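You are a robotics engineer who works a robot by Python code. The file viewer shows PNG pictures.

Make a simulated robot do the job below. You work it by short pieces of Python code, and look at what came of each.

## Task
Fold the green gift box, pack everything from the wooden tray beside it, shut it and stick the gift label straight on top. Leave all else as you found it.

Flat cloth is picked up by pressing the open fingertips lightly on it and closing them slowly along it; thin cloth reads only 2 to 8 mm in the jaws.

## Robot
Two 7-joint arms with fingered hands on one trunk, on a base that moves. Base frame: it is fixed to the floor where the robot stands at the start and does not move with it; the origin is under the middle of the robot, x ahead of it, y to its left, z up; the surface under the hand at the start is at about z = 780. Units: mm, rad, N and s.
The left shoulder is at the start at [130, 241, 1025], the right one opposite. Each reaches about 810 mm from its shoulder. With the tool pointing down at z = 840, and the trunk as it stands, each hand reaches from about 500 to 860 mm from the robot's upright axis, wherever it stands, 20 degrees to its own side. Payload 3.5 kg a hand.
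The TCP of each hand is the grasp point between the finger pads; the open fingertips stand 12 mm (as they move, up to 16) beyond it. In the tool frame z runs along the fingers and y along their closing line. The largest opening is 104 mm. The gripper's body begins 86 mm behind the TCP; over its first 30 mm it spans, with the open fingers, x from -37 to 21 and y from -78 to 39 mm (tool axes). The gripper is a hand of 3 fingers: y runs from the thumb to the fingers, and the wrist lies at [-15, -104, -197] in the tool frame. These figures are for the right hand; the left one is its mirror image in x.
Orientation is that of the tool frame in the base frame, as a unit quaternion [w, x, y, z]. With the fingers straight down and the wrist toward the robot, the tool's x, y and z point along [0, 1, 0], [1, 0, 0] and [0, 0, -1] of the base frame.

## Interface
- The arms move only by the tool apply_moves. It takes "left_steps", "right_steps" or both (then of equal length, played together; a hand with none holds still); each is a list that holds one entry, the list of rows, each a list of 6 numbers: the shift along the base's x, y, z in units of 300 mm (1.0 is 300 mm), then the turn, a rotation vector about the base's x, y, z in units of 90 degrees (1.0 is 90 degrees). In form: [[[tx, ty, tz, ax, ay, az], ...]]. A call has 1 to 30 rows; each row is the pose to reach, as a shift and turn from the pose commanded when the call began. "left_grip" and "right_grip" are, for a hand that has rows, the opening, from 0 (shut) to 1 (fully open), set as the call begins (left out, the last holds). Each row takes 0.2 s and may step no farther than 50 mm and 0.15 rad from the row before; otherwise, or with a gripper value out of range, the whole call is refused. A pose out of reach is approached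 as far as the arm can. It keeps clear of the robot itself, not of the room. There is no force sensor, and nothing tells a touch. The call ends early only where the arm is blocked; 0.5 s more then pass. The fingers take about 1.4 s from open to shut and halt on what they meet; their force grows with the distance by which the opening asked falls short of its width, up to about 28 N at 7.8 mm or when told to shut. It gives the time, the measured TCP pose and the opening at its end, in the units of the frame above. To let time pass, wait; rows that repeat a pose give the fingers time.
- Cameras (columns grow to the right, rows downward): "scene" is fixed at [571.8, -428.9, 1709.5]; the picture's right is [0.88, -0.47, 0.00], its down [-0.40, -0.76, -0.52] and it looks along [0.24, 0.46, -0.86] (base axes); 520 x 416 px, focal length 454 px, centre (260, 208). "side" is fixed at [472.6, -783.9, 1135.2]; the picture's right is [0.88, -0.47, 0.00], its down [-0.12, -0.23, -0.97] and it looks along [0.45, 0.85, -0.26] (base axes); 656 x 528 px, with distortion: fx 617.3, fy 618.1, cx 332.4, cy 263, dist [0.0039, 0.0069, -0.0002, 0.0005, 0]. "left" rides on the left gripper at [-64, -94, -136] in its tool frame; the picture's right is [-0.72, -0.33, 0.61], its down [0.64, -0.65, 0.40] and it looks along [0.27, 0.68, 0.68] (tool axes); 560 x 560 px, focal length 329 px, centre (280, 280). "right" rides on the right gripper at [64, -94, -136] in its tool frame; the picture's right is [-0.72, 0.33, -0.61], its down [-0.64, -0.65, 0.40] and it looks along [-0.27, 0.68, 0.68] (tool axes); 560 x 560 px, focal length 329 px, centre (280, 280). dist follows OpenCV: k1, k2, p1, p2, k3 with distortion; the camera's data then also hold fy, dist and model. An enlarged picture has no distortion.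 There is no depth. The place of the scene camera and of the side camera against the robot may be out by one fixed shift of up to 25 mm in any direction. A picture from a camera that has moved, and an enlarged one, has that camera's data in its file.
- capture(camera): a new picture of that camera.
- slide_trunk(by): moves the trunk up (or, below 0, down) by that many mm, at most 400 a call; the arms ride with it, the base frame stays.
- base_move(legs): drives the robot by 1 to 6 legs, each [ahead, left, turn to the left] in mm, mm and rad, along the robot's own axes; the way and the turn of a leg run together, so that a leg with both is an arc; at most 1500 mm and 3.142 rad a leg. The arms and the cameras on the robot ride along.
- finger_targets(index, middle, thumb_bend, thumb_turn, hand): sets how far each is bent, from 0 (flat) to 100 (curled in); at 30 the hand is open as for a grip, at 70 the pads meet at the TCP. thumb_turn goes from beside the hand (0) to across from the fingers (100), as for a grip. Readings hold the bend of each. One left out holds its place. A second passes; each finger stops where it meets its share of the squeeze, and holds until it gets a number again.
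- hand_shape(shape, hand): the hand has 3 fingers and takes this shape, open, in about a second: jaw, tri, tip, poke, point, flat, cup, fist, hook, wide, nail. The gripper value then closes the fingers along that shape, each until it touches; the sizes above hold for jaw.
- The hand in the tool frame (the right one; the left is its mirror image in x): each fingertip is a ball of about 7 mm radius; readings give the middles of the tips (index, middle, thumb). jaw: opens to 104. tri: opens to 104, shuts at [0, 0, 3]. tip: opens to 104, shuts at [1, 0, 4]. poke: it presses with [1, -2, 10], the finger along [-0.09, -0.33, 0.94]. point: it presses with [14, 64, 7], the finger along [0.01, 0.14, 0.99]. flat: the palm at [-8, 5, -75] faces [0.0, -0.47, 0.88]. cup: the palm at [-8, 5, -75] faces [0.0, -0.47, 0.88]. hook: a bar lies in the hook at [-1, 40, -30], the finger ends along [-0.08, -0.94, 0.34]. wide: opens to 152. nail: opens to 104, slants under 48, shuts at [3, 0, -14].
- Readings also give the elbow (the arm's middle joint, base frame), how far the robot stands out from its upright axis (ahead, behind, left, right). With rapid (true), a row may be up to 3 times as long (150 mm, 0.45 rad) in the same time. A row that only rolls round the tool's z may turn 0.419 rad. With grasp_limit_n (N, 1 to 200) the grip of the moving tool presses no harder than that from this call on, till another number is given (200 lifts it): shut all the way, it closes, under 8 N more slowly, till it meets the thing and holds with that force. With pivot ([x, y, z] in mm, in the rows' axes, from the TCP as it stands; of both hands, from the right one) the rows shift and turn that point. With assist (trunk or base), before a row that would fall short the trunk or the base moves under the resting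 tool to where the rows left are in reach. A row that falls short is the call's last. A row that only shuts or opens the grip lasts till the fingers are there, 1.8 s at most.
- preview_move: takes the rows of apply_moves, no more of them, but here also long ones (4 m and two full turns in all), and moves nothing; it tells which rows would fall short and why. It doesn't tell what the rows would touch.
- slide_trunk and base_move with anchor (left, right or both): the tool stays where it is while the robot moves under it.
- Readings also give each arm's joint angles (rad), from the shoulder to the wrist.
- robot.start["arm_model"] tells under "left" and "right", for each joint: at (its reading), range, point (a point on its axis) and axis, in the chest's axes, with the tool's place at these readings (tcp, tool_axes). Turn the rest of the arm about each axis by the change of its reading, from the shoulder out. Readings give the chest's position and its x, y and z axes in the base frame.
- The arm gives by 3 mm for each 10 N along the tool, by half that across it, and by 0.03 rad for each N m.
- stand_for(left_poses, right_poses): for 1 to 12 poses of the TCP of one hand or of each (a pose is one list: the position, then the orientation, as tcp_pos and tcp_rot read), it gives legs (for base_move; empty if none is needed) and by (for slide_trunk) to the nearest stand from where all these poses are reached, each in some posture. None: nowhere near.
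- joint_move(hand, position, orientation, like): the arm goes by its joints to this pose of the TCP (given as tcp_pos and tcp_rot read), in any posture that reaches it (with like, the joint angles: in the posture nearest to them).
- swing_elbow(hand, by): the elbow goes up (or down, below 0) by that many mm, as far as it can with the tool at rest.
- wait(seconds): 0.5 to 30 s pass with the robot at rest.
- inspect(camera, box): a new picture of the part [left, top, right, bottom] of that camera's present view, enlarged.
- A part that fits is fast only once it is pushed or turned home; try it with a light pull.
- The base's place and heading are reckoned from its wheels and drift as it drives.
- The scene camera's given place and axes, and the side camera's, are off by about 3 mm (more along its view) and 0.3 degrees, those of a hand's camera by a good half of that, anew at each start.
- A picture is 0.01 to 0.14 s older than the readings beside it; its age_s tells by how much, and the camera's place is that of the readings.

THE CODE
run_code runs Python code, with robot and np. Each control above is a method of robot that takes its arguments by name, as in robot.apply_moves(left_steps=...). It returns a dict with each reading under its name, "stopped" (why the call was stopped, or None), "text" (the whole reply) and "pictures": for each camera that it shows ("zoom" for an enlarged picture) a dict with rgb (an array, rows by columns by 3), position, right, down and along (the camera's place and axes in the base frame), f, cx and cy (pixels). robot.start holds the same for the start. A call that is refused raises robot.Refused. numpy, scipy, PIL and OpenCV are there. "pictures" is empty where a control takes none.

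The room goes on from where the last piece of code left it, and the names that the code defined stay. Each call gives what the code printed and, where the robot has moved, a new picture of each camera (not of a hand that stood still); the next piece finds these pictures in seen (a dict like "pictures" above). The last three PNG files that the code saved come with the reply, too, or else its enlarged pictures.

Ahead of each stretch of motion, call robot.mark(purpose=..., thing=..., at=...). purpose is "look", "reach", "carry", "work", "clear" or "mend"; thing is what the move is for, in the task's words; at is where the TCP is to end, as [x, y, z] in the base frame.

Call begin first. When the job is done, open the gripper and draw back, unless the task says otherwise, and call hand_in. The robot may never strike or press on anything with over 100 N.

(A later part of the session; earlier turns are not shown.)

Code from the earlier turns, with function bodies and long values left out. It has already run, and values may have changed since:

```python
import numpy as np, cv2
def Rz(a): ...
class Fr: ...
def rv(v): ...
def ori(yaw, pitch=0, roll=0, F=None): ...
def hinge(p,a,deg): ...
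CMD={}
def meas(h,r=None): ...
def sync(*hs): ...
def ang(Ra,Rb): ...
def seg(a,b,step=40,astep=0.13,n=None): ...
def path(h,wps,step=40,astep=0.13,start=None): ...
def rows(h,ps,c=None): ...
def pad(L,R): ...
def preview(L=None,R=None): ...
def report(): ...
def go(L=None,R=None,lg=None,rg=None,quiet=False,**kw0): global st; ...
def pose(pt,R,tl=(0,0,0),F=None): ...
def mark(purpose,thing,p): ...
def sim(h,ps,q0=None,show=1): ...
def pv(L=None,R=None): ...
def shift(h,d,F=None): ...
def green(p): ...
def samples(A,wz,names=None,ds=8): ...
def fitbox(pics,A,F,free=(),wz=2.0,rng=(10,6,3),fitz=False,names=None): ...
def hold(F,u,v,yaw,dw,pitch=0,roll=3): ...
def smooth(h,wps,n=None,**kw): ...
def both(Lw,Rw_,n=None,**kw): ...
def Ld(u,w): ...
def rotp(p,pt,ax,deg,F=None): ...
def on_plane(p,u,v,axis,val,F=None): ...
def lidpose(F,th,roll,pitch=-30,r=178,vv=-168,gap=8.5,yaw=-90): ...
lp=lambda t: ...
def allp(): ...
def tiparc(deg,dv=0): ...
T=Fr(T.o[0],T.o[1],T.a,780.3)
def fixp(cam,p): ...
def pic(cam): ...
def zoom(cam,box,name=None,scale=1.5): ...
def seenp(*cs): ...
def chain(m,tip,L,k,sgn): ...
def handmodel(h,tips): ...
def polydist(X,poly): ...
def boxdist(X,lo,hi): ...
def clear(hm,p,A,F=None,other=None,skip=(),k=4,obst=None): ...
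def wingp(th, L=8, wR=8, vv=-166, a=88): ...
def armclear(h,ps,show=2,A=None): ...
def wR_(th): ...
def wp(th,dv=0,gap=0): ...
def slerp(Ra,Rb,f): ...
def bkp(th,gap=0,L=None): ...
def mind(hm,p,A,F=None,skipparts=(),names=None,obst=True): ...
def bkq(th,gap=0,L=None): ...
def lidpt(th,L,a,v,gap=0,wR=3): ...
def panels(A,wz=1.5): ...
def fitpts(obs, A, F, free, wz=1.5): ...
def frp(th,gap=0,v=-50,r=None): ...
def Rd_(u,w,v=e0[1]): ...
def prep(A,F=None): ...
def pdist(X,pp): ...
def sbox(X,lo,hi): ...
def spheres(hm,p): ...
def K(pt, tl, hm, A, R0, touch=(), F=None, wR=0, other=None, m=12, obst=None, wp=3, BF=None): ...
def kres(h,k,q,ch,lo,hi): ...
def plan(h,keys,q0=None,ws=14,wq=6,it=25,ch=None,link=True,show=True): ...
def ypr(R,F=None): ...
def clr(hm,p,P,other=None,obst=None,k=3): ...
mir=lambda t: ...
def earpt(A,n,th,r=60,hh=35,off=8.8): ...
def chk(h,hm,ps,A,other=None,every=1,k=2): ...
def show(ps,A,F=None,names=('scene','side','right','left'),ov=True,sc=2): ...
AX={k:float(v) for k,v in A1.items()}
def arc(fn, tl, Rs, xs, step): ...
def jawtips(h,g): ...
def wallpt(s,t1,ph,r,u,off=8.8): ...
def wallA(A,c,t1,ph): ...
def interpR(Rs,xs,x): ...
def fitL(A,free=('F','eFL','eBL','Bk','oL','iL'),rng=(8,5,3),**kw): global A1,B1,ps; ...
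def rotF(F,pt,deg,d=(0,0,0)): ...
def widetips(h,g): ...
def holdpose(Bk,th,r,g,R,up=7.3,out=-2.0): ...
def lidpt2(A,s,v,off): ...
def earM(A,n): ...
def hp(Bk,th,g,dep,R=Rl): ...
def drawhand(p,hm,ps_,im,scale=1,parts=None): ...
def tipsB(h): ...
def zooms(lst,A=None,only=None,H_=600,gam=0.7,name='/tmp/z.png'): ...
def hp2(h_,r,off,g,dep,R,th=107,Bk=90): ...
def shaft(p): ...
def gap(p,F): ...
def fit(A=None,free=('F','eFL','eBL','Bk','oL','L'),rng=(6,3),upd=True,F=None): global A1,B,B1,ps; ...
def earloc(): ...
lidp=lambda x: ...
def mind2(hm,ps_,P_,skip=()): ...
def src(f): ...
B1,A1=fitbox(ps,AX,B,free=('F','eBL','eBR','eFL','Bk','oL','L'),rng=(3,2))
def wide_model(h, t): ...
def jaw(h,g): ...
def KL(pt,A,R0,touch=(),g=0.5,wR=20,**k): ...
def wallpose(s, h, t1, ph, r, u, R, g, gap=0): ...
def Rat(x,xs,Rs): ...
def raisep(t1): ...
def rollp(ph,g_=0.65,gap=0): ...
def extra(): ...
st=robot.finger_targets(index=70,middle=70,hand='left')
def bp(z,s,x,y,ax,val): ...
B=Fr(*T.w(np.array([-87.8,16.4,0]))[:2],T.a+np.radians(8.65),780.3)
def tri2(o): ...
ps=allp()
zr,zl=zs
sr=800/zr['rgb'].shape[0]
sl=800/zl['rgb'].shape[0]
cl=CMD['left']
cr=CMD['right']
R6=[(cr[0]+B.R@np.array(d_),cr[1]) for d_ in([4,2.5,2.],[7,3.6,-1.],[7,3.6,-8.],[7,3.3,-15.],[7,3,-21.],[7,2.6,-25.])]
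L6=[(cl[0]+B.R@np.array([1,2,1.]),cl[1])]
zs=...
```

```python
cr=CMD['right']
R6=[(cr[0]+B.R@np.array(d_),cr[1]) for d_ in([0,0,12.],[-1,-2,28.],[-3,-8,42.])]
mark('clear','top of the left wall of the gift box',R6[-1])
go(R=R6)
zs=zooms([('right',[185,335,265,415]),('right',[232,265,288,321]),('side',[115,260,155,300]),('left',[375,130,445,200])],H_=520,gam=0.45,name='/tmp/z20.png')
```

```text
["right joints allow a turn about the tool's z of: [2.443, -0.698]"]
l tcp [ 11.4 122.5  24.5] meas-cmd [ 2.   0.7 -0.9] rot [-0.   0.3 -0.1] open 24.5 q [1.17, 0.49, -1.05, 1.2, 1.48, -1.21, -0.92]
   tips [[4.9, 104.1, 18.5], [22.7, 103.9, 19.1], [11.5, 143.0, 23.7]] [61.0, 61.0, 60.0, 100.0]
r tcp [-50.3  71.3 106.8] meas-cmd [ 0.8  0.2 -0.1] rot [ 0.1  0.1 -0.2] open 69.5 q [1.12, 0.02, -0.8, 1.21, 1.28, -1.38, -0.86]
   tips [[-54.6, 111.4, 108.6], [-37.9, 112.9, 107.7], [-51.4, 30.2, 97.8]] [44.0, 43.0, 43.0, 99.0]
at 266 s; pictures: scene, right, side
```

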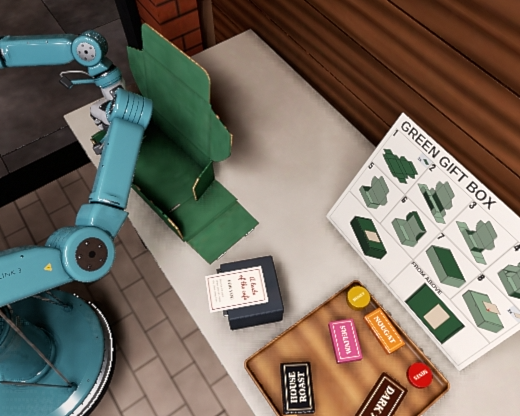

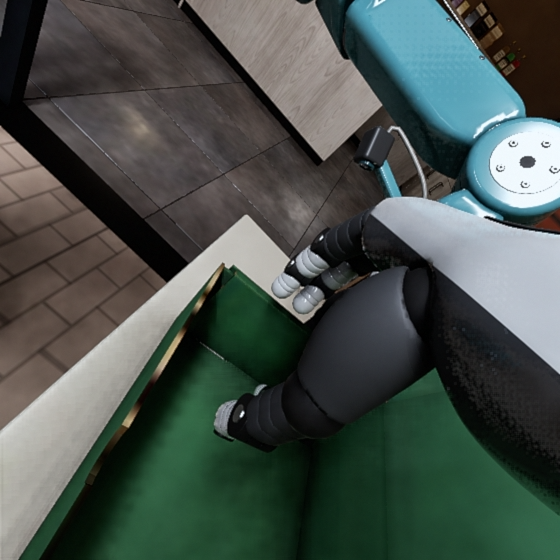

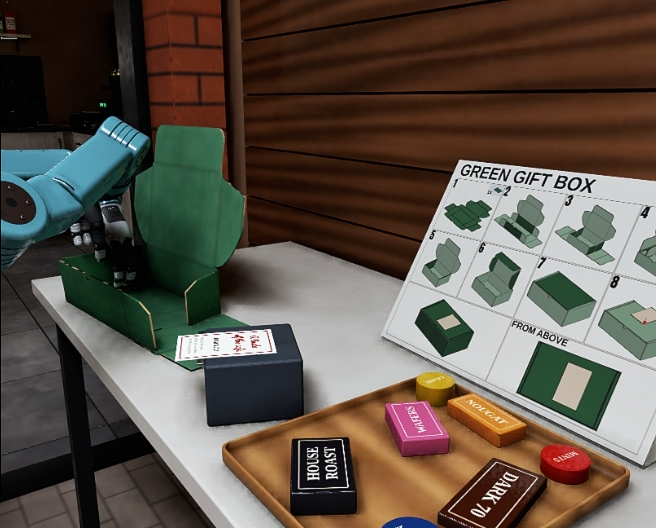

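View /tmp/z20.png

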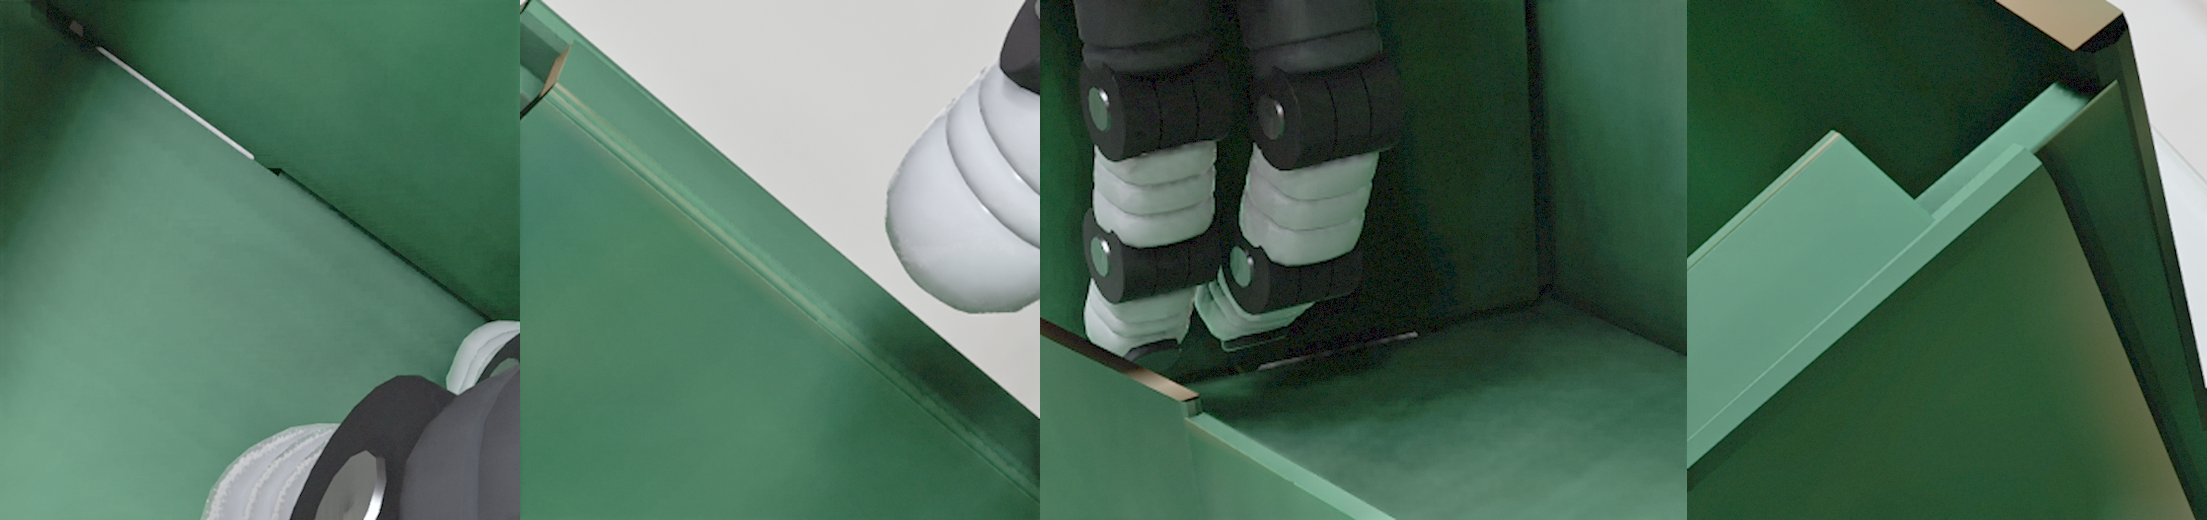

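```python
AX.update(oL=90,sL=82,iL=98,F=85,Bk=89,eBR=76,L=-9,eFR=0)
fit(AX,free=('F','Bk','L','eBR'),rng=(4,2))
AX.update(F=float(A1['F']),Bk=float(A1['Bk']),L=float(A1['L']),eBR=float(A1['eBR']))
HLn=wide_model('left',jawtips('left',0.08));oL_=spheres(HLn,meas('left'))
def wjaw(g):
    t=widetips('right',g);return wide_model('right',t),(t[0]+t[1])/2,t[2]
HP,fP,tP=wjaw(0.45);HQ,fQ,tQ=wjaw(0.70)
RD=ori(0,0,8)
def tcpp(u,v,w,R=RD): return pose((u,v,w),R)
e0=tcpp(-66,-184,112,ori(4,0,8));e1=tcpp(-64,-184,64)
wp=[tcpp(-35,-177,64),tcpp(-9,-160,64),tcpp(-2,-135,64),tcpp(-2,-108,64)]
e2=tcpp(-2.5,-68,63)
R1=smooth('right',[pose((-52,10,150),ori(70,6,4)),pose((-66,-150,150),ori(15,0,8)),e0,e1])
chk('right',HP,R1,AX,other=(HLn,[meas('left')]),every=2)
R2=smooth('right',wp,start=e1,step=16)
for p_ in R2: print(np.round(B.l(p_[0])),np.round(B.l(p_[0]+p_[1]@tP)),np.round(B.l(p_[0]+p_[1]@fP)),clr(HP,p_,[x for x in prep(AX) if x[0] not in('eFR','eBR')]))
print(clr(HQ,e2,prep({**AX,'eFR':166,'eBR':168}),oL_,k=6))
print(pv(R=R1+R2))
```

```text
n [103, 118, 324, 345] med 0.6 in T [-87.6  18.7   0. ] 8.27 {'F': np.float64(84.3), 'Bk': np.float64(91.6), 'L': np.float64(-10.7), 'eBR': np.float64(70.0)}
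  r 0 [-52.  55. 117.] other/mid2:14 F/th3:32
  r 2 [-52.  10. 147.] other/mid3:42 F/th3:52
  r 4 [-56. -32. 150.] F/th3:52 eFR/th3:77
  r 6 [-59. -73. 150.] F/th3:52 eFR/th3:59
  r 8 [ -63. -115.  150.] F/th3:55 eFR/th3:57
  r 10 [ -66. -156.  142.] eFR/th3:54 F/th3:61
  r 12 [ -65. -184.   81.] eFR/th3:8 eBR/idx3:33
  r 13 [ -64. -184.   64.] eFR/th2:-2 eBR/idx3:30
[ -55. -182.   64.] [ -97. -181.   59.] [ -14. -183.   57.] F/th2:43 oR/mid3:45 table/mid3:48
[ -40. -177.   64.] [ -82. -176.   59.] [   1. -178.   57.] F/th2:40 oR/mid3:45 table/mid3:48
[ -26. -170.   64.] [ -68. -169.   59.] [  15. -172.   57.] F/th3:38 oR/mid3:45 table/mid3:48
[ -14. -160.   64.] [ -56. -159.   59.] [  27. -161.   57.] wR/mid1:35 F/th3:35 oR/mid3:45
[  -6. -146.   64.] [ -49. -145.   59.] [  35. -148.   57.] wR/mid1:23 F/th3:34 Bk/idx2:35
[  -3. -131.   64.] [ -45. -130.   59.] [  38. -132.   57.] wR/mid1:18 Bk/mid2:24 L/mid2:29
[  -2. -115.   64.] [ -44. -114.   59.] [  39. -117.   57.] wR/mid1:16 Bk/mid2:18 L/mid1:19
[  -2. -108.   64.] [ -44. -107.   59.] [  39. -110.   57.] wR/mid1:16 L/mid1:17 Bk/mid2:17
eBR/mid2:-4 eFR/th3:-0 Bk/mid2:5 L/mid2:5 F/th3:14 wR/mid1:26
ok
at 266 s; pictures: scene, side
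```

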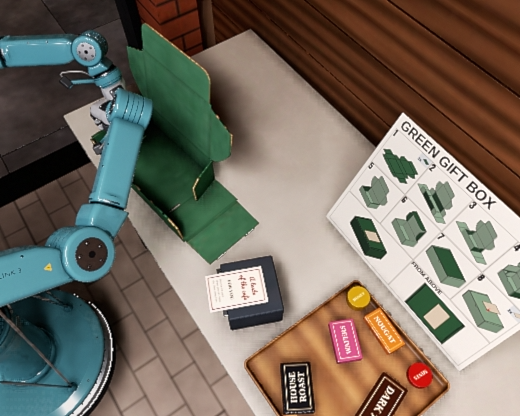

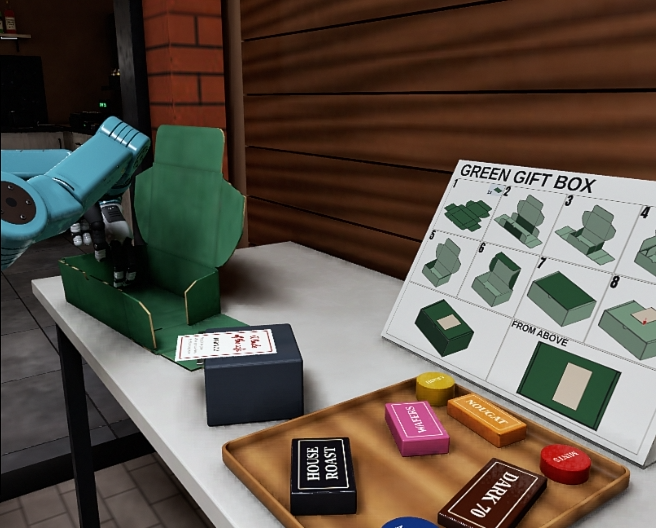

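```python
def earang(hm_,p_,n):
    X,r=spheres(hm_,p_)
    for a in np.arange(178,60,-1.):
        pp=[x for x in prep({**AX,n:a}) if x[0]==n][0]
        if (pdist(X,pp)-r).min()<0: return a+1
for gq,pt_,u_,v_,w_ in((0.68,0,-2.5,-68,63),(0.68,5,-4,-68,65),(0.66,4,-5,-66,66),(0.70,6,-4,-66,66)):
    HQ,fQ,tQ=wjaw(gq);p_=tcpp(u_,v_,w_,ori(0,pt_,6))
    print(gq,pt_,earang(HQ,p_,'eFR'),earang(HQ,p_,'eBR'),np.round(B.l(p_[0]+p_[1]@tQ)),np.round(B.l(p_[0]+p_[1]@fQ)),clr(HQ,p_,[x for x in prep(AX) if x[0] not in('eFR','eBR')],oL_))
```

```text
0.68 0 165.0 173.0 [-62. -68.  61.] [ 56. -70.  59.] Bk/mid2:6 L/mid2:6 F/th3:16
0.68 5 167.0 168.0 [-63. -68.  58.] [ 55. -70.  66.] Bk/mid2:9 L/mid2:9 F/th3:14
0.66 4 167.0 167.0 [-63. -66.  60.] [ 52. -68.  66.] Bk/mid2:11 L/mid2:11 F/th3:15
0.7 6 168.0 167.0 [-65. -66.  58.] [ 56. -68.  69.] L/mid2:8 Bk/mid2:8 F/th3:13
at 266 s; pictures: none, as the robot has not moved
```

```python
e0=tcpp(-72,-184,112,ori(4,2,8));e1=tcpp(-70,-184,65,ori(0,3,8))
R1=smooth('right',[pose((-52,10,145),ori(70,6,4)),pose((-68,-150,145),ori(15,2,8)),e0,e1])
cl=CMD['left'];print(B.l(cl[0]),B.l(meas('left')[0]))
lp=lambda d_:(cl[0]+B.R@np.array(d_,float),cl[1])
L1=[lp([0,1,0])]*4+[lp([0,1,-3]),lp([0,1,-6]),lp([0,1,-9])]
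mark('reach','front-right ear of the gift box',e1)
go(L1,R1,lg=0.0,grasp_limit_n=200)
print(st['left_fingertips'])
fit(AX,free=('F','Bk','L','eBR'),rng=(4,2))
```

```text
[  8.20825387 119.93397649  25.38782583] [ 10.19722337 120.65888825  24.5       ]
["left joints allow a turn about the tool's z of: [0.698, -3.316]", "right joints allow a turn about the tool's z of: [1.047, -3.491]"]
l tcp [ 11.3 122.2  24.5] meas-cmd [3.1 1.3 8.1] rot [-0.3  0.   0.2] open 5.7 q [1.16, 0.49, -1.05, 1.19, 1.48, -1.2, -0.92]
   tips [[5.3, 115.4, 21.7], [21.5, 114.7, 21.2], [10.7, 133.2, 23.1]] [70.0, 70.0, 66.0, 100.0]
r tcp [ -70.2 -184.6   65.7] meas-cmd [-0.2 -0.6  0.7] rot [ 0.3 -0.2 -0.1] open 69.6 q [0.62, 0.57, -0.52, 1.98, 0.51, -1.35, 0.6]
   tips [[-29.6, -178.1, 65.4], [-29.1, -194.7, 62.8], [-111.9, -184.5, 60.2]] [44.0, 43.0, 43.0, 99.0]
[[-6.1, 6.8, 2.4], [10.0, 8.0, 2.8], [-0.3, -10.9, 2.1]]
n [136, 140, 363, 350] med 0.75 in T [-86.6  18.5   0. ] 8.44 {'F': np.float64(84.1), 'Bk': np.float64(91.5), 'L': np.float64(-10.3), 'eBR': np.float64(72.8)}
at 269 s; pictures: scene, right, left, side
```

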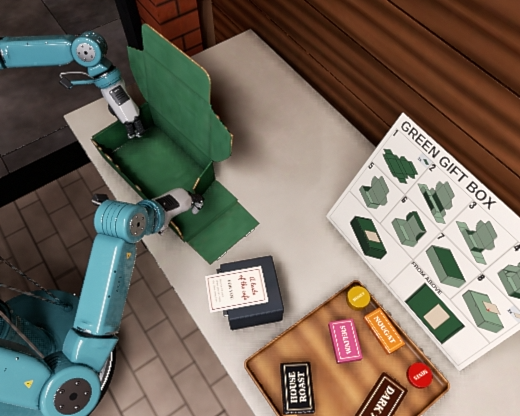

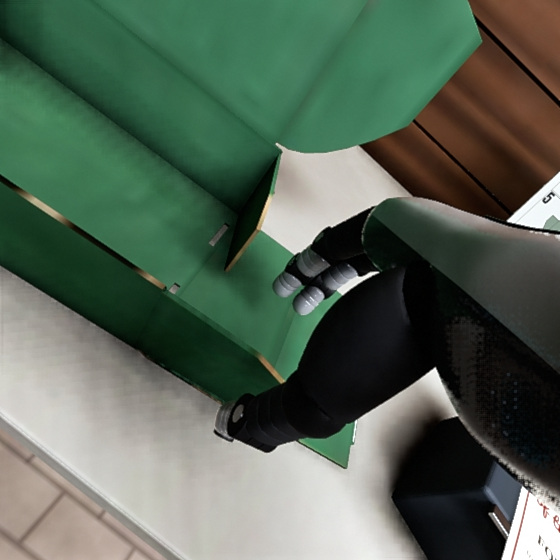

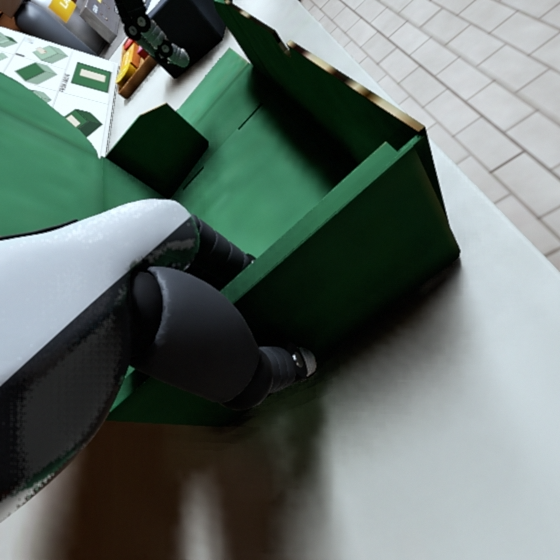

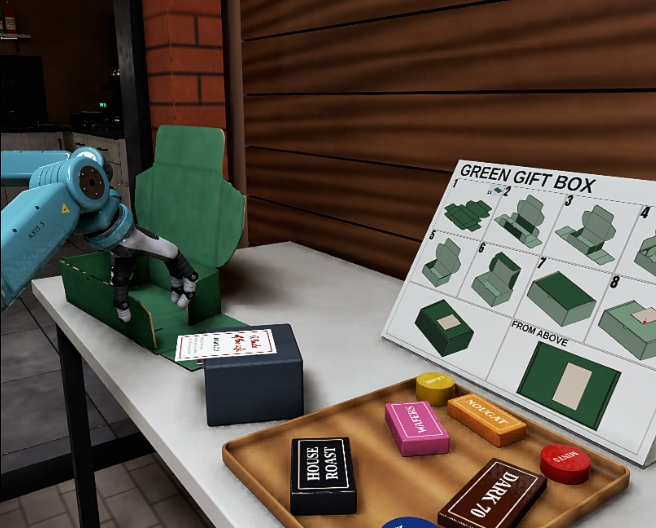

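```python
RD=ori(0,3,8)
wp=[tcpp(-35,-178,65,RD),tcpp(-12,-163,65,RD)]
R2=smooth('right',wp,step=15)
mark('work','front-right ear of the gift box',R2[-1])
go(R=R2)
fit({**AX,'eFR':48},free=('F','Bk','L','eBR','eFR'),rng=(6,3,2))
show(ps,A1,B)
```

```text
["right joints allow a turn about the tool's z of: [2.269, -1.92]"]
l tcp [ 10.7 122.3  24.5] meas-cmd [3.  1.1 8.1] rot [-0.5  0.   0.1] open 5.4 q [1.16, 0.49, -1.05, 1.19, 1.48, -1.2, -0.92]
   tips [[4.7, 115.5, 21.7], [21.8, 114.2, 21.5], [10.1, 133.3, 23.1]] [70.0, 70.0, 66.0, 100.0]
r tcp [ -15.4 -163.    65.5] meas-cmd [-3.4  0.   0.5] rot [ 0.1 -0.1 -0. ] open 67.8 q [0.77, 0.42, -0.58, 1.73, 0.48, -1.31, 0.54]
   tips [[25.2, -156.5, 65.1], [25.7, -173.1, 62.5], [-57.1, -163.0, 60.1]] [44.0, 43.0, 44.0, 99.0]
n [138, 168, 346, 333] med 0.77 in T [-86.3  18.2  -0. ] 8.73 {'F': np.float64(84.6), 'Bk': np.float64(92.0), 'L': np.float64(-11.1), 'eBR': np.float64(72.5), 'eFR': np.float64(48.3)}
at 271 s; pictures: scene, right, side, fixed.png, hands.png
```

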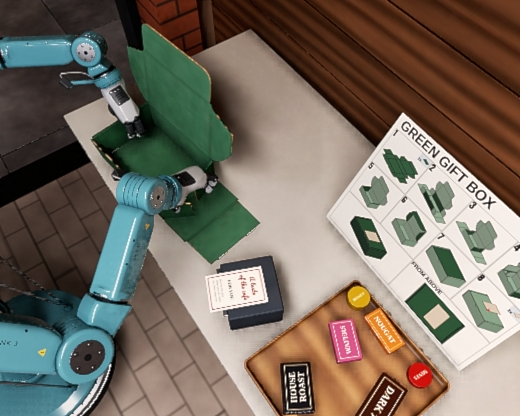

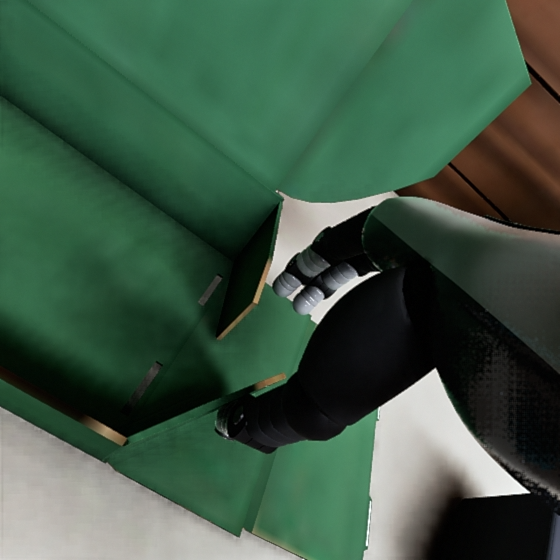

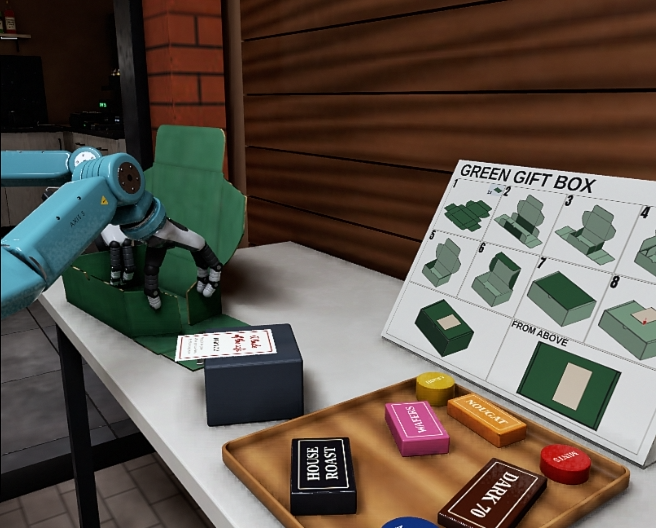

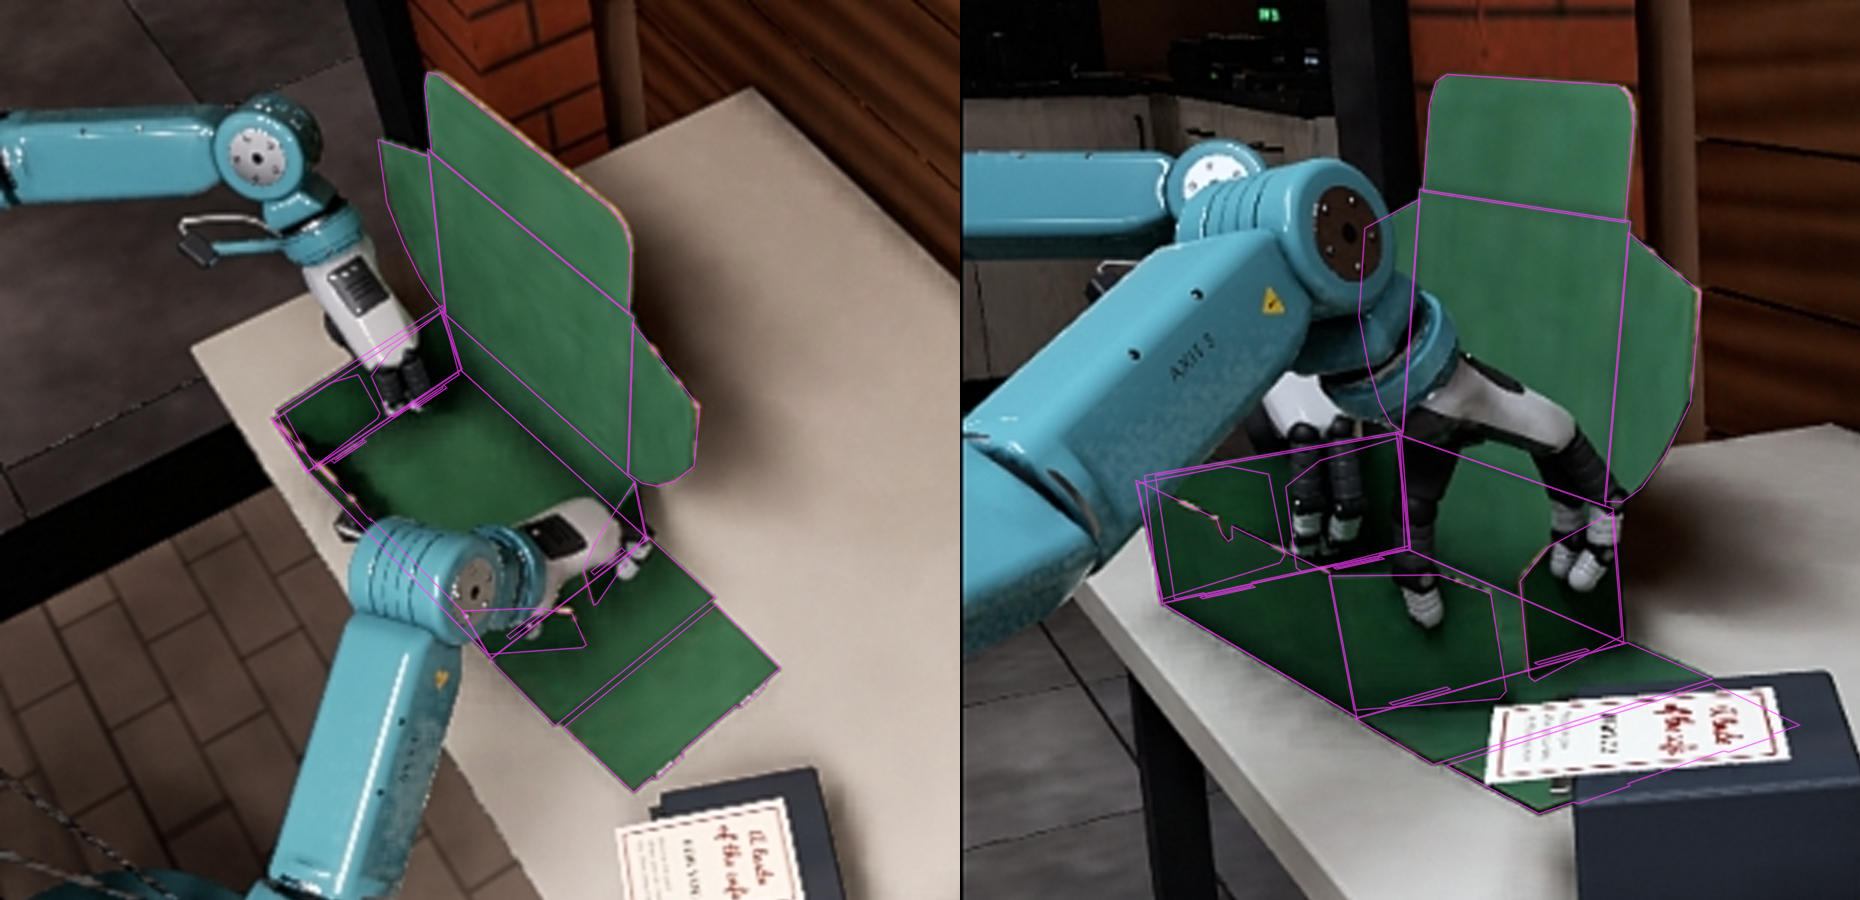

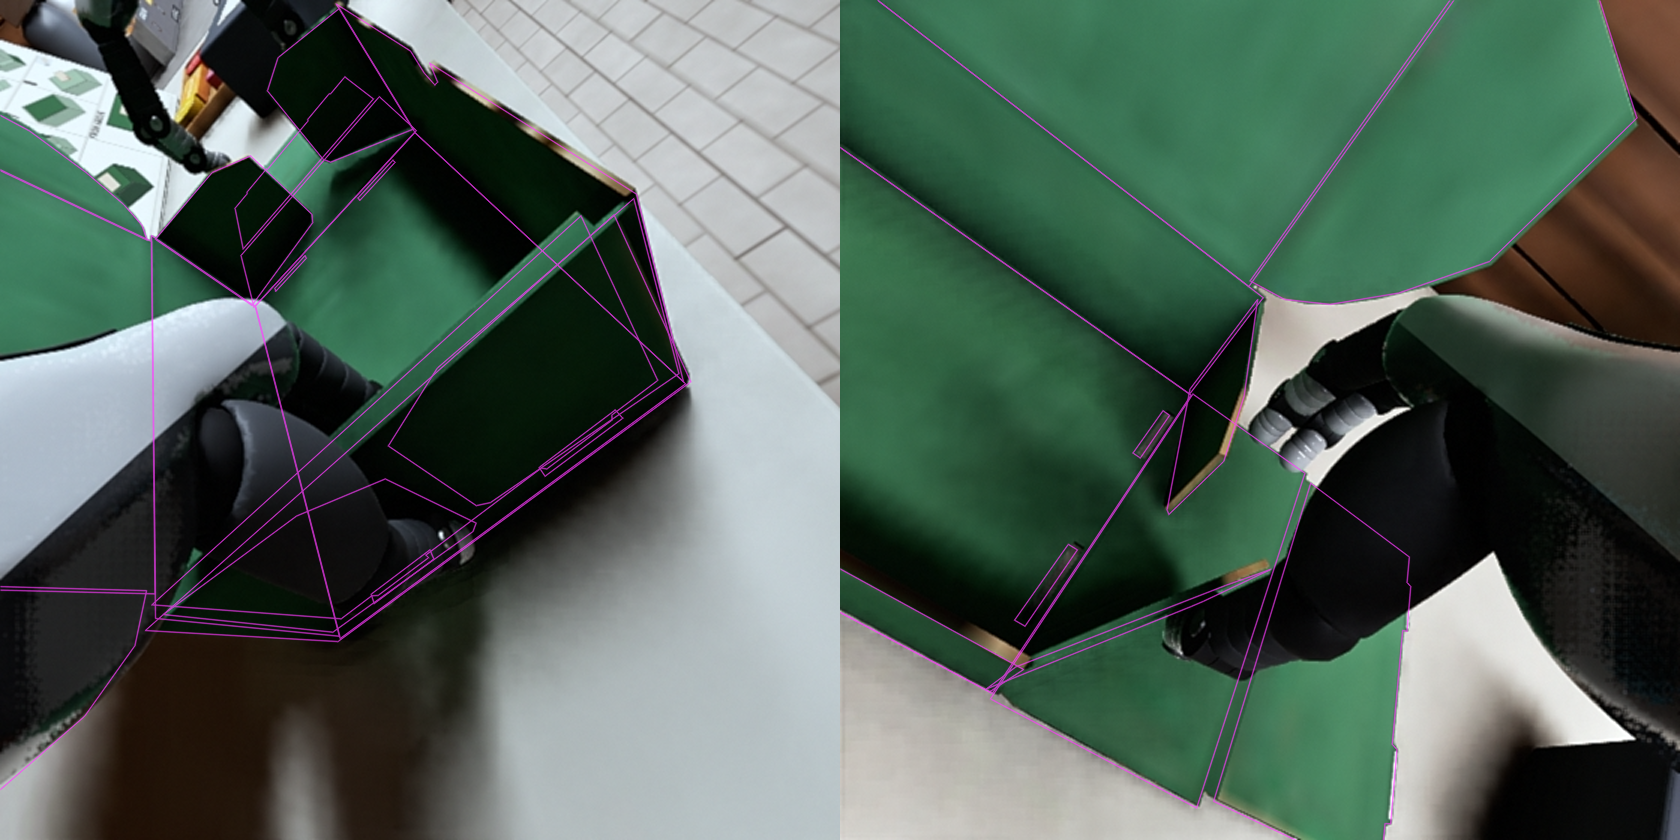

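```python
R2=smooth('right',[tcpp(-2,-140,65,RD),tcpp(-1,-106,65,RD)],step=15)
e2=tcpp(-2.5,-68,64.5,ori(0,4,6))
mark('work','right ears of the gift box',e2)
go(R=R2,quiet=True)
go(R=seg(CMD['right'],e2,n=4),rg=0.68);print(st['right_fingertips'])
fit({**AX,'eFR':166,'eBR':166},free=('F','Bk','L','eBR','eFR'),rng=(6,3,2))
zs=zooms([('right',[130,130,460,500]),('left',[120,0,400,240])],H_=700,gam=0.55,name='/tmp/z21.png')
```

```text
["right joints allow a turn about the tool's z of: [1.92, -1.92]"]
l tcp [ 11.2 122.6  24.5] meas-cmd [3.2 1.  8.1] rot [-0.4 -0.1  0.2] open 5.3 q [1.16, 0.49, -1.05, 1.19, 1.48, -1.2, -0.92]
   tips [[5.2, 115.8, 21.7], [21.2, 115.5, 21.2], [10.6, 133.6, 23.1]] [70.0, 70.0, 66.0, 100.0]
r tcp [ -3.4 -68.2  64.2] meas-cmd [-0.9 -0.2 -0.3] rot [ 0.1 -0.1 -0.1] open 96.8 q [0.83, 0.2, -0.72, 1.65, 0.26, -1.37, 0.66]
   tips [[52.6, -62.6, 64.6], [54.3, -79.1, 62.4], [-59.1, -68.1, 57.0]] [33.0, 32.0, 33.0, 98.0]
[[5.3, 55.9, 4.1], [-11.4, 57.4, 4.7], [-0.4, -56.1, 3.2]]
n [78, 123, 362, 335] med 0.55 in T [-86.6  18.7   0. ] 8.6 {'F': np.float64(84.3), 'Bk': np.float64(89.5), 'L': np.float64(-7.8), 'eBR': np.float64(159.8), 'eFR': np.float64(162.0)}
at 275 s; pictures: scene, right, side, z21.png
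```

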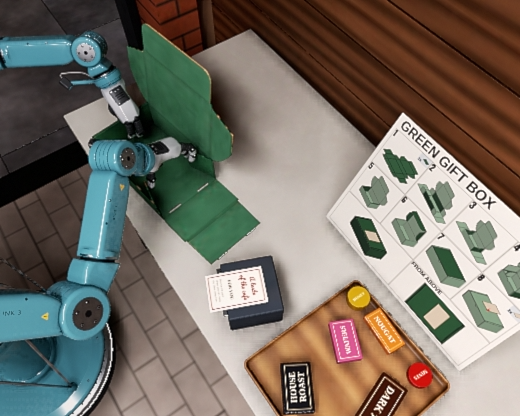

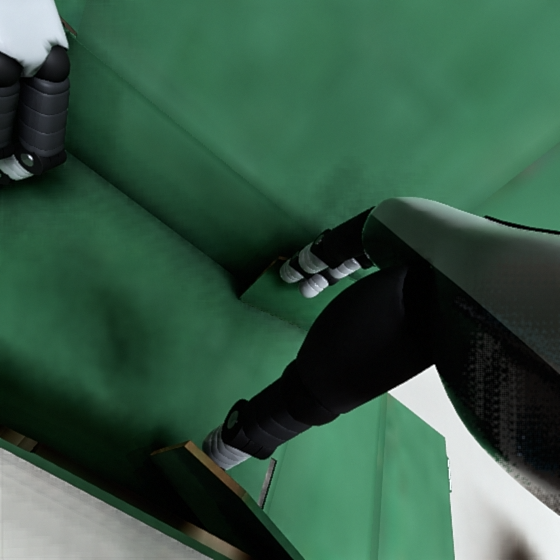

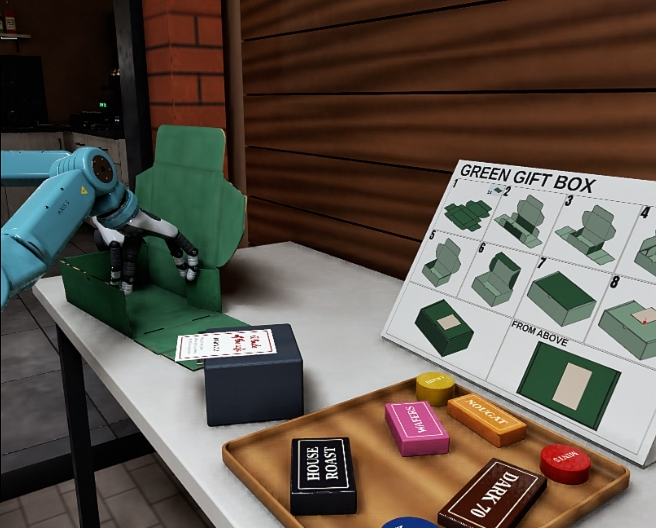

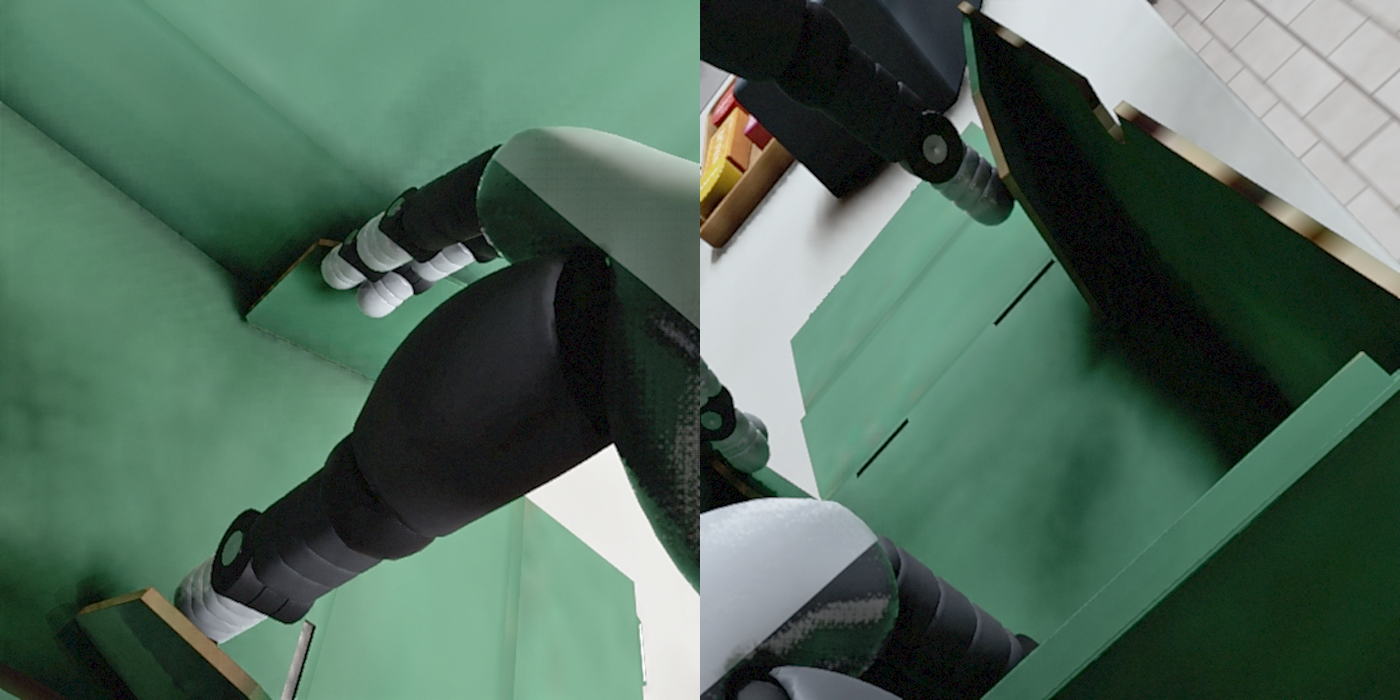

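```python
e3=tcpp(-3,-68,62,ori(0,5,6))
go(R=seg(CMD['right'],e3,n=2),rg=0.78);print(st['right_fingertips'])
fit({**AX,'eFR':169,'eBR':167,'Bk':89},free=('F','Bk','L','eBR','eFR'),rng=(4,3,2))
```

```text
["right joints allow a turn about the tool's z of: [1.92, -1.92]"]
l tcp [ 11.3 122.2  24.4] meas-cmd [3.3 1.2 8. ] rot [-0.3  0.   0. ] open 5.3 q [1.16, 0.49, -1.05, 1.19, 1.48, -1.2, -0.92]
   tips [[5.3, 115.5, 21.6], [21.3, 115.1, 21.0], [10.8, 133.2, 23.0]] [70.0, 70.0, 66.0, 100.0]
r tcp [ -1.7 -69.2  62. ] meas-cmd [ 1.3 -1.2  0. ] rot [-0.   0.2 -0.2] open 122.5 q [0.82, 0.2, -0.73, 1.66, 0.25, -1.35, 0.66]
   tips [[62.8, -63.3, 68.6], [63.7, -80.1, 66.1], [-67.9, -69.5, 59.7]] [27.0, 27.0, 5.0, 100.0]
[[6.2, 64.8, -0.5], [-10.7, 65.6, 0.3], [-0.2, -66.1, -3.3]]
n [96, 144, 379, 351] med 0.56 in T [-86.6  18.5   0. ] 8.61 {'F': np.float64(84.2), 'Bk': np.float64(89.7), 'L': np.float64(-8.1), 'eBR': np.float64(165.3), 'eFR': np.float64(168.8)}
at 276 s; pictures: scene, right, side
```

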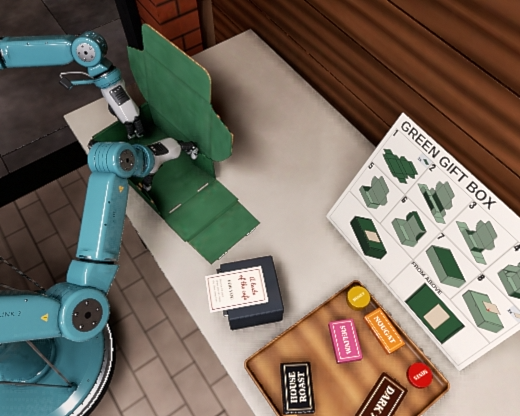

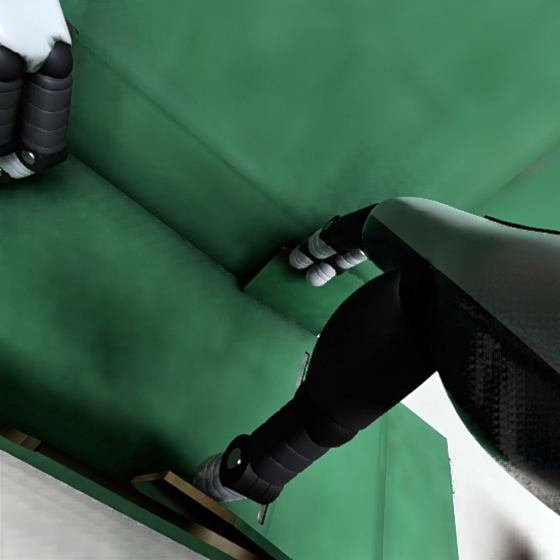

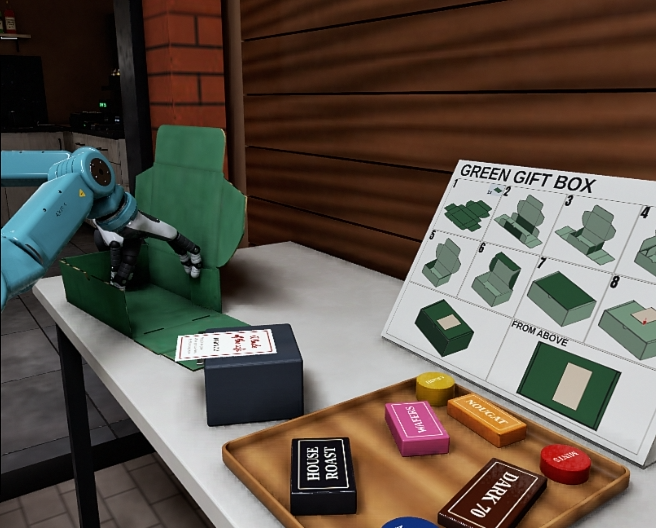

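```python
_panels2=globals().get('_panels2',panels)
def tipM(X,tau):
    X=np.array(X,float);c,s=np.cos(np.radians(tau)),np.sin(np.radians(tau));d=128-X[...,1];w=X[...,2].copy()
    Y=X.copy();Y[...,1]=128-(d*c-w*s);Y[...,2]=d*s+w*c;return Y
def panels(A,wz=1.5):
    P=_panels2(A,wz)
    return {k:tipM(v,A['tl']) for k,v in P.items()} if A.get('tl') else P
def tipP(p,tau):
    # a hand pose carried along with the tipping box
    Rt=rv(B.R@np.array([-np.radians(tau),0,0]));return (B.w(tipM(B.l(p[0]),tau)),Rt@p[1])
AX.update(F=84.3,Bk=89.5,L=-8.2,eFR=86,eBR=86,oR=0,sR=0,iR=0)
gR=0.445;HJ,fJ,tJ=wjaw(gR)
TAU=20
oLt=spheres(HLn,tipP(meas('left'),TAU))
def KR(pt,A,R0,touch=(),g=gR,wR=20,**k):
    h_,f_,t_=wjaw(g);return K(pt,f_,h_,A,R0,touch=touch,wR=wR,other=oLt if A.get('tl') else oL_,**k)
At={**AX,'tl':TAU}
kr=[KR((-20,-150,150),AX,ori(12,8,25)),KR((-10,-305,135),At,ori(26,8,58)),KR(tipM(wallpt(-1,0,0,62,-5,13),TAU),At,ori(28,14,66),('iR',),m=10)]
for tau,t1,r,R0 in((12,30,60,ori(35,32,58)),(0,65,58,ori(48,44,42)),(0,90,58,ori(62,48,25))):
    kr.append(KR(tipM(wallpt(-1,t1,0,r,0,11),tau),{**AX,'oR':t1,'tl':tau},R0,('iR',)))
for ph,r,g_,R0 in((45,53,gR,ori(75,48,10)),(90,52,gR,ori(84,37,0)),(130,55,gR,ori(87,17,0)),(178,56,0.07,ori(88,0,0))):
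    kr.append(KR(wallpt(-1,90,ph,r,0),wallA(AX,'R',90,ph),R0,('iR',),g=g_,wR=100))
pr=plan('right',kr)
cl=CMD['left']
print(pv(L=[tipP(cl,t) for t in np.linspace(4,TAU,5)]))
```

```text
0 [ -20. -150.  150.] ypr [18, 7, 34] e0 [ 0.7  0.3 -0.   1.7  1.1 -1.5  0.1] eFR/mid3:64 F/th3:69 eBR/mid3:78
1 [ -10. -305.  135.] ypr [19, 10, 48] e0 [ 1.   0.5  0.1  0.9  1.4 -1.7 -0.5] label/th3:24 iR/idx3:26 stand/th3:27
2 [  -5. -255.  127.] ypr [24, 17, 56] e1 [ 1.   0.4  0.1  0.7  1.5 -1.7 -0.6] iR/idx2:-10 stand/th3:28 label/th2:40
3 [   0. -237.  144.] ypr [28, 30, 53] e0 [ 1.1  0.4  0.1  0.5  1.6 -1.7 -0.9] iR/idx2:-4 stand/wrist:21 label/wrist:49
4 [  -0. -198.  127.] ypr [42, 38, 39] e0 [ 1.1  0.3 -0.   0.5  1.6 -1.7 -1.2] iR/idx3:-2 stand/wrist:12 label/wrist:38
5 [  -0. -139.  146.] ypr [58, 45, 26] e0 [ 1.1  0.3 -0.1  0.5  1.7 -1.7 -1.4] iR/idx3:1 stand/wrist:21 label/wrist:41
6 [  0. -94. 131.] ypr [74, 47, 10] e0 [ 1.1  0.2 -0.2  0.5  1.7 -1.7 -1.6] iR/mid3:-0 oR/th3:12 stand/wrist:14
7 [  0. -71.  95.] ypr [85, 34, 0] e2 [ 1.1  0.2 -0.3  0.6  1.6 -1.6 -1.6] iR/mid3:-0 oR/th3:3 eFR/th3:6
8 [  0. -74.  55.] ypr [87, 17, 0] e0 [ 1.2  0.2 -0.5  0.7  1.5 -1.5 -1.5] iR/mid3:-0 oR/th2:11 eFR/th2:14
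9 [  -0. -111.   26.] ypr [89, 5, 0] e4 [ 1.2  0.2 -0.7  0.6  1.4 -1.5 -1.5] oR/th2:-3 eFR/th2:-0 iR/mid3:-0
ok
at 276 s; pictures: scene, side
```

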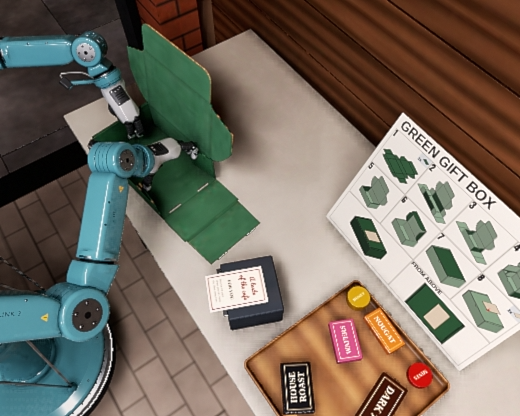

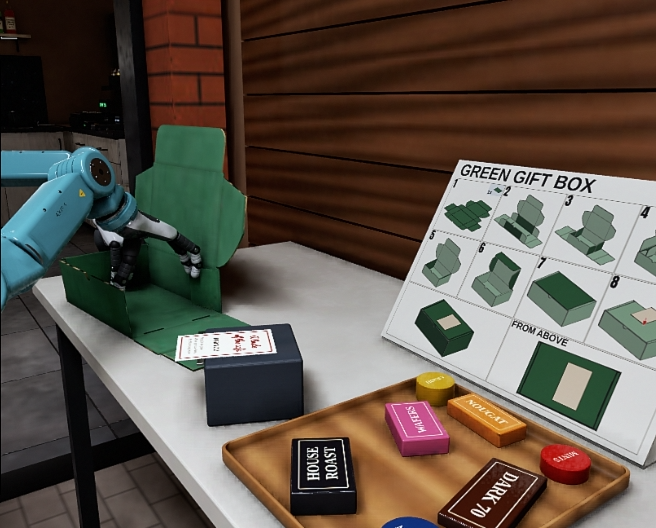

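```python
cl=CMD['left'];pl_=meas('left')[0].copy()
def boxmove(f,deg=-9.5,d=(4,20,0)):
    Rz_=Rz(np.radians(deg*f));dd=T.R@np.array(d,float)*f
    return (lambda X:pl_+Rz_@(X-pl_)+dd),Rz_
def Bat(f):
    m,Rz_=boxmove(f);o=m(B.o);return Fr(o[0],o[1],B.a+np.radians(-9.5*f),780.3)
Bn=Bat(1);print(T.l(Bn.o),np.degrees(Bn.a-T.a))
un=(cl[0]+np.array([0,0,8.5]),cl[1])
fs=[0,0,0,0.05,0.18,0.36,0.56,0.76,0.92,1]
Lr=[]
for i,f in enumerate(fs):
    m,Rz_=boxmove(f);base=un if i>0 else (cl[0]+np.array([0,0,5.]),cl[1]);Lr.append((m(base[0]),Rz_@base[1]))
HJ,fJ,tJ=wjaw(gR)
wait_=pose((-14,-312,138),ori(24,10,54,Bn),fJ,Bn)
Rr=smooth('right',[tcpp(-8,-74,104,ori(0,5,8)),tcpp(-60,-150,150,ori(4,6,24)),wait_],step=38)
Lr_,Rr_=pad(Lr,Rr)
for i,p_ in enumerate(Rr_):
    f=fs[min(i,len(fs)-1)];print(i,np.round(Bat(f).l(p_[0])),clr(HJ if i>1 else wjaw(0.62)[0],p_,[x for x in prep(AX,Bat(f)) if i>1 or x[0] not in('eFR','eBR')],k=3))
print(clr(HJ,wait_,prep({**AX,'tl':18},Bn)),clr(HJ,wait_,prep({**AX,'tl':24},Bn)))
print(pv(Lr,Rr))
```

```text
[-102.92461494   38.99286909    0.        ] -0.8908239817649608
0 [ -5. -71.  82.] L/mid2:18 F/th3:19 Bk/mid2:19
1 [-16. -85. 110.] F/th3:19 L/mid2:32 wR/mid2:37
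2 [ -32. -110.  126.] F/th3:30 eFR/th3:31 eBR/mid3:40
3 [ -48. -136.  141.] F/th3:42 eFR/th3:44 eBR/mid3:60
4 [ -57. -168.  148.] F/th3:65 eFR/th3:67 eBR/mid3:79
5 [ -60. -204.  146.] eFR/idx3:83 F/th3:91 wR/mid2:92
6 [ -59. -242.  143.] label/th2:87 stand/th2:102 wR/mid2:103
7 [ -56. -279.  141.] label/th2:61 stand/mid3:80 wR/mid2:119
8 [ -53. -316.  138.] label/th3:45 stand/mid3:55 table/th3:120
9 [ -50. -332.  137.] label/th3:42 stand/mid3:46 table/th3:118
iR/idx3:30 label/th3:42 stand/mid3:46 label/th3:42 stand/mid3:46 iR/idx3:51
ok
at 276 s; pictures: scene, side
```

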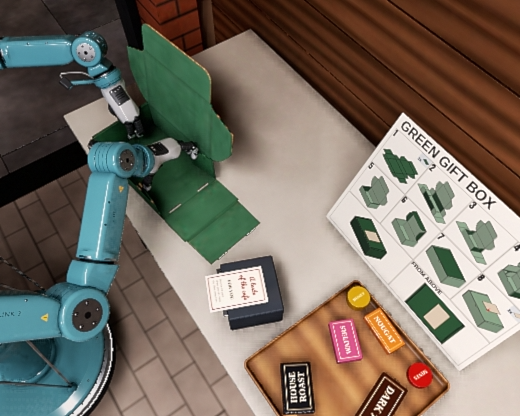

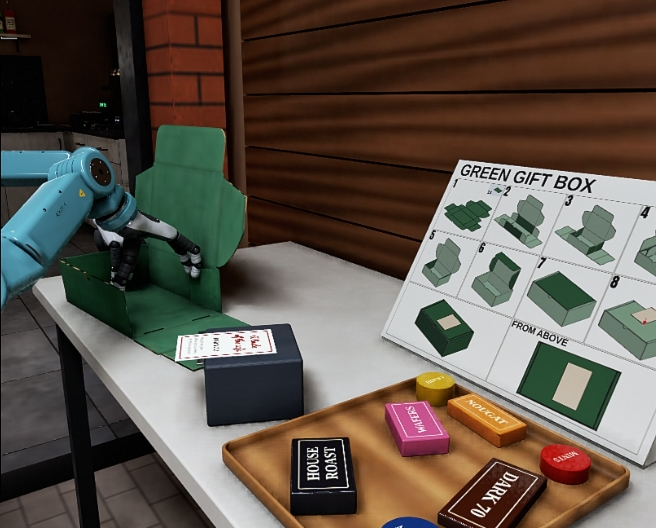

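```python
un=(cl[0]+np.array([0,0,7.6]),cl[1]);Lr=[]
for i,f in enumerate(fs):
    m,Rz_=boxmove(f);base=un if i>0 else (cl[0]+np.array([0,0,5.]),cl[1]);Lr.append((m(base[0]),Rz_@base[1]))
mark('reach','right side wall of the gift box',wait_)
go(Lr,Rr,rg=gR)
Bg=Bat(0.85)
fit(AX,free=('F','Bk','L','eBR','eFR'),rng=(10,5,3,2),F=Bg)
show(ps,A1,B)
```

```text
["left joints allow a turn about the tool's z of: [0.524, -2.793]", "right joints allow a turn about the tool's z of: [2.793, -0.873]"]
l tcp [ 15.  140.8  24.3] meas-cmd [ 0.3 -0.2  0.3] rot [-0.3  0.3 -0.1] open 3.4 q [1.2, 0.46, -1.03, 1.06, 1.56, -1.31, -1.18]
   tips [[7.9, 134.1, 19.8], [26.0, 131.3, 21.1], [15.4, 150.3, 22.6]] [70.0, 70.0, 67.0, 100.0]
r tcp [-116.7 -296.5  138.5] meas-cmd [0.6 0.4 1.7] rot [ 0.2  0.1 -0.2] open 68.2 q [0.54, 0.68, 0.07, 1.39, 1.77, -1.45, -0.21]
   tips [[-82.2, -280.2, 147.7], [-74.5, -289.3, 134.5], [-157.0, -303.7, 130.0]] [44.0, 44.0, 44.0, 99.0]
n [333, 106, 392, 194] med 0.77 in T [-87.7  35.5   0. ] 4.62 {'F': np.float64(83.3), 'Bk': np.float64(92.8), 'L': np.float64(-9.9), 'eBR': np.float64(981.1), 'eFR': np.float64(85.9)}
at 279 s; pictures: scene, right, left, side, fixed.png, hands.png
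```

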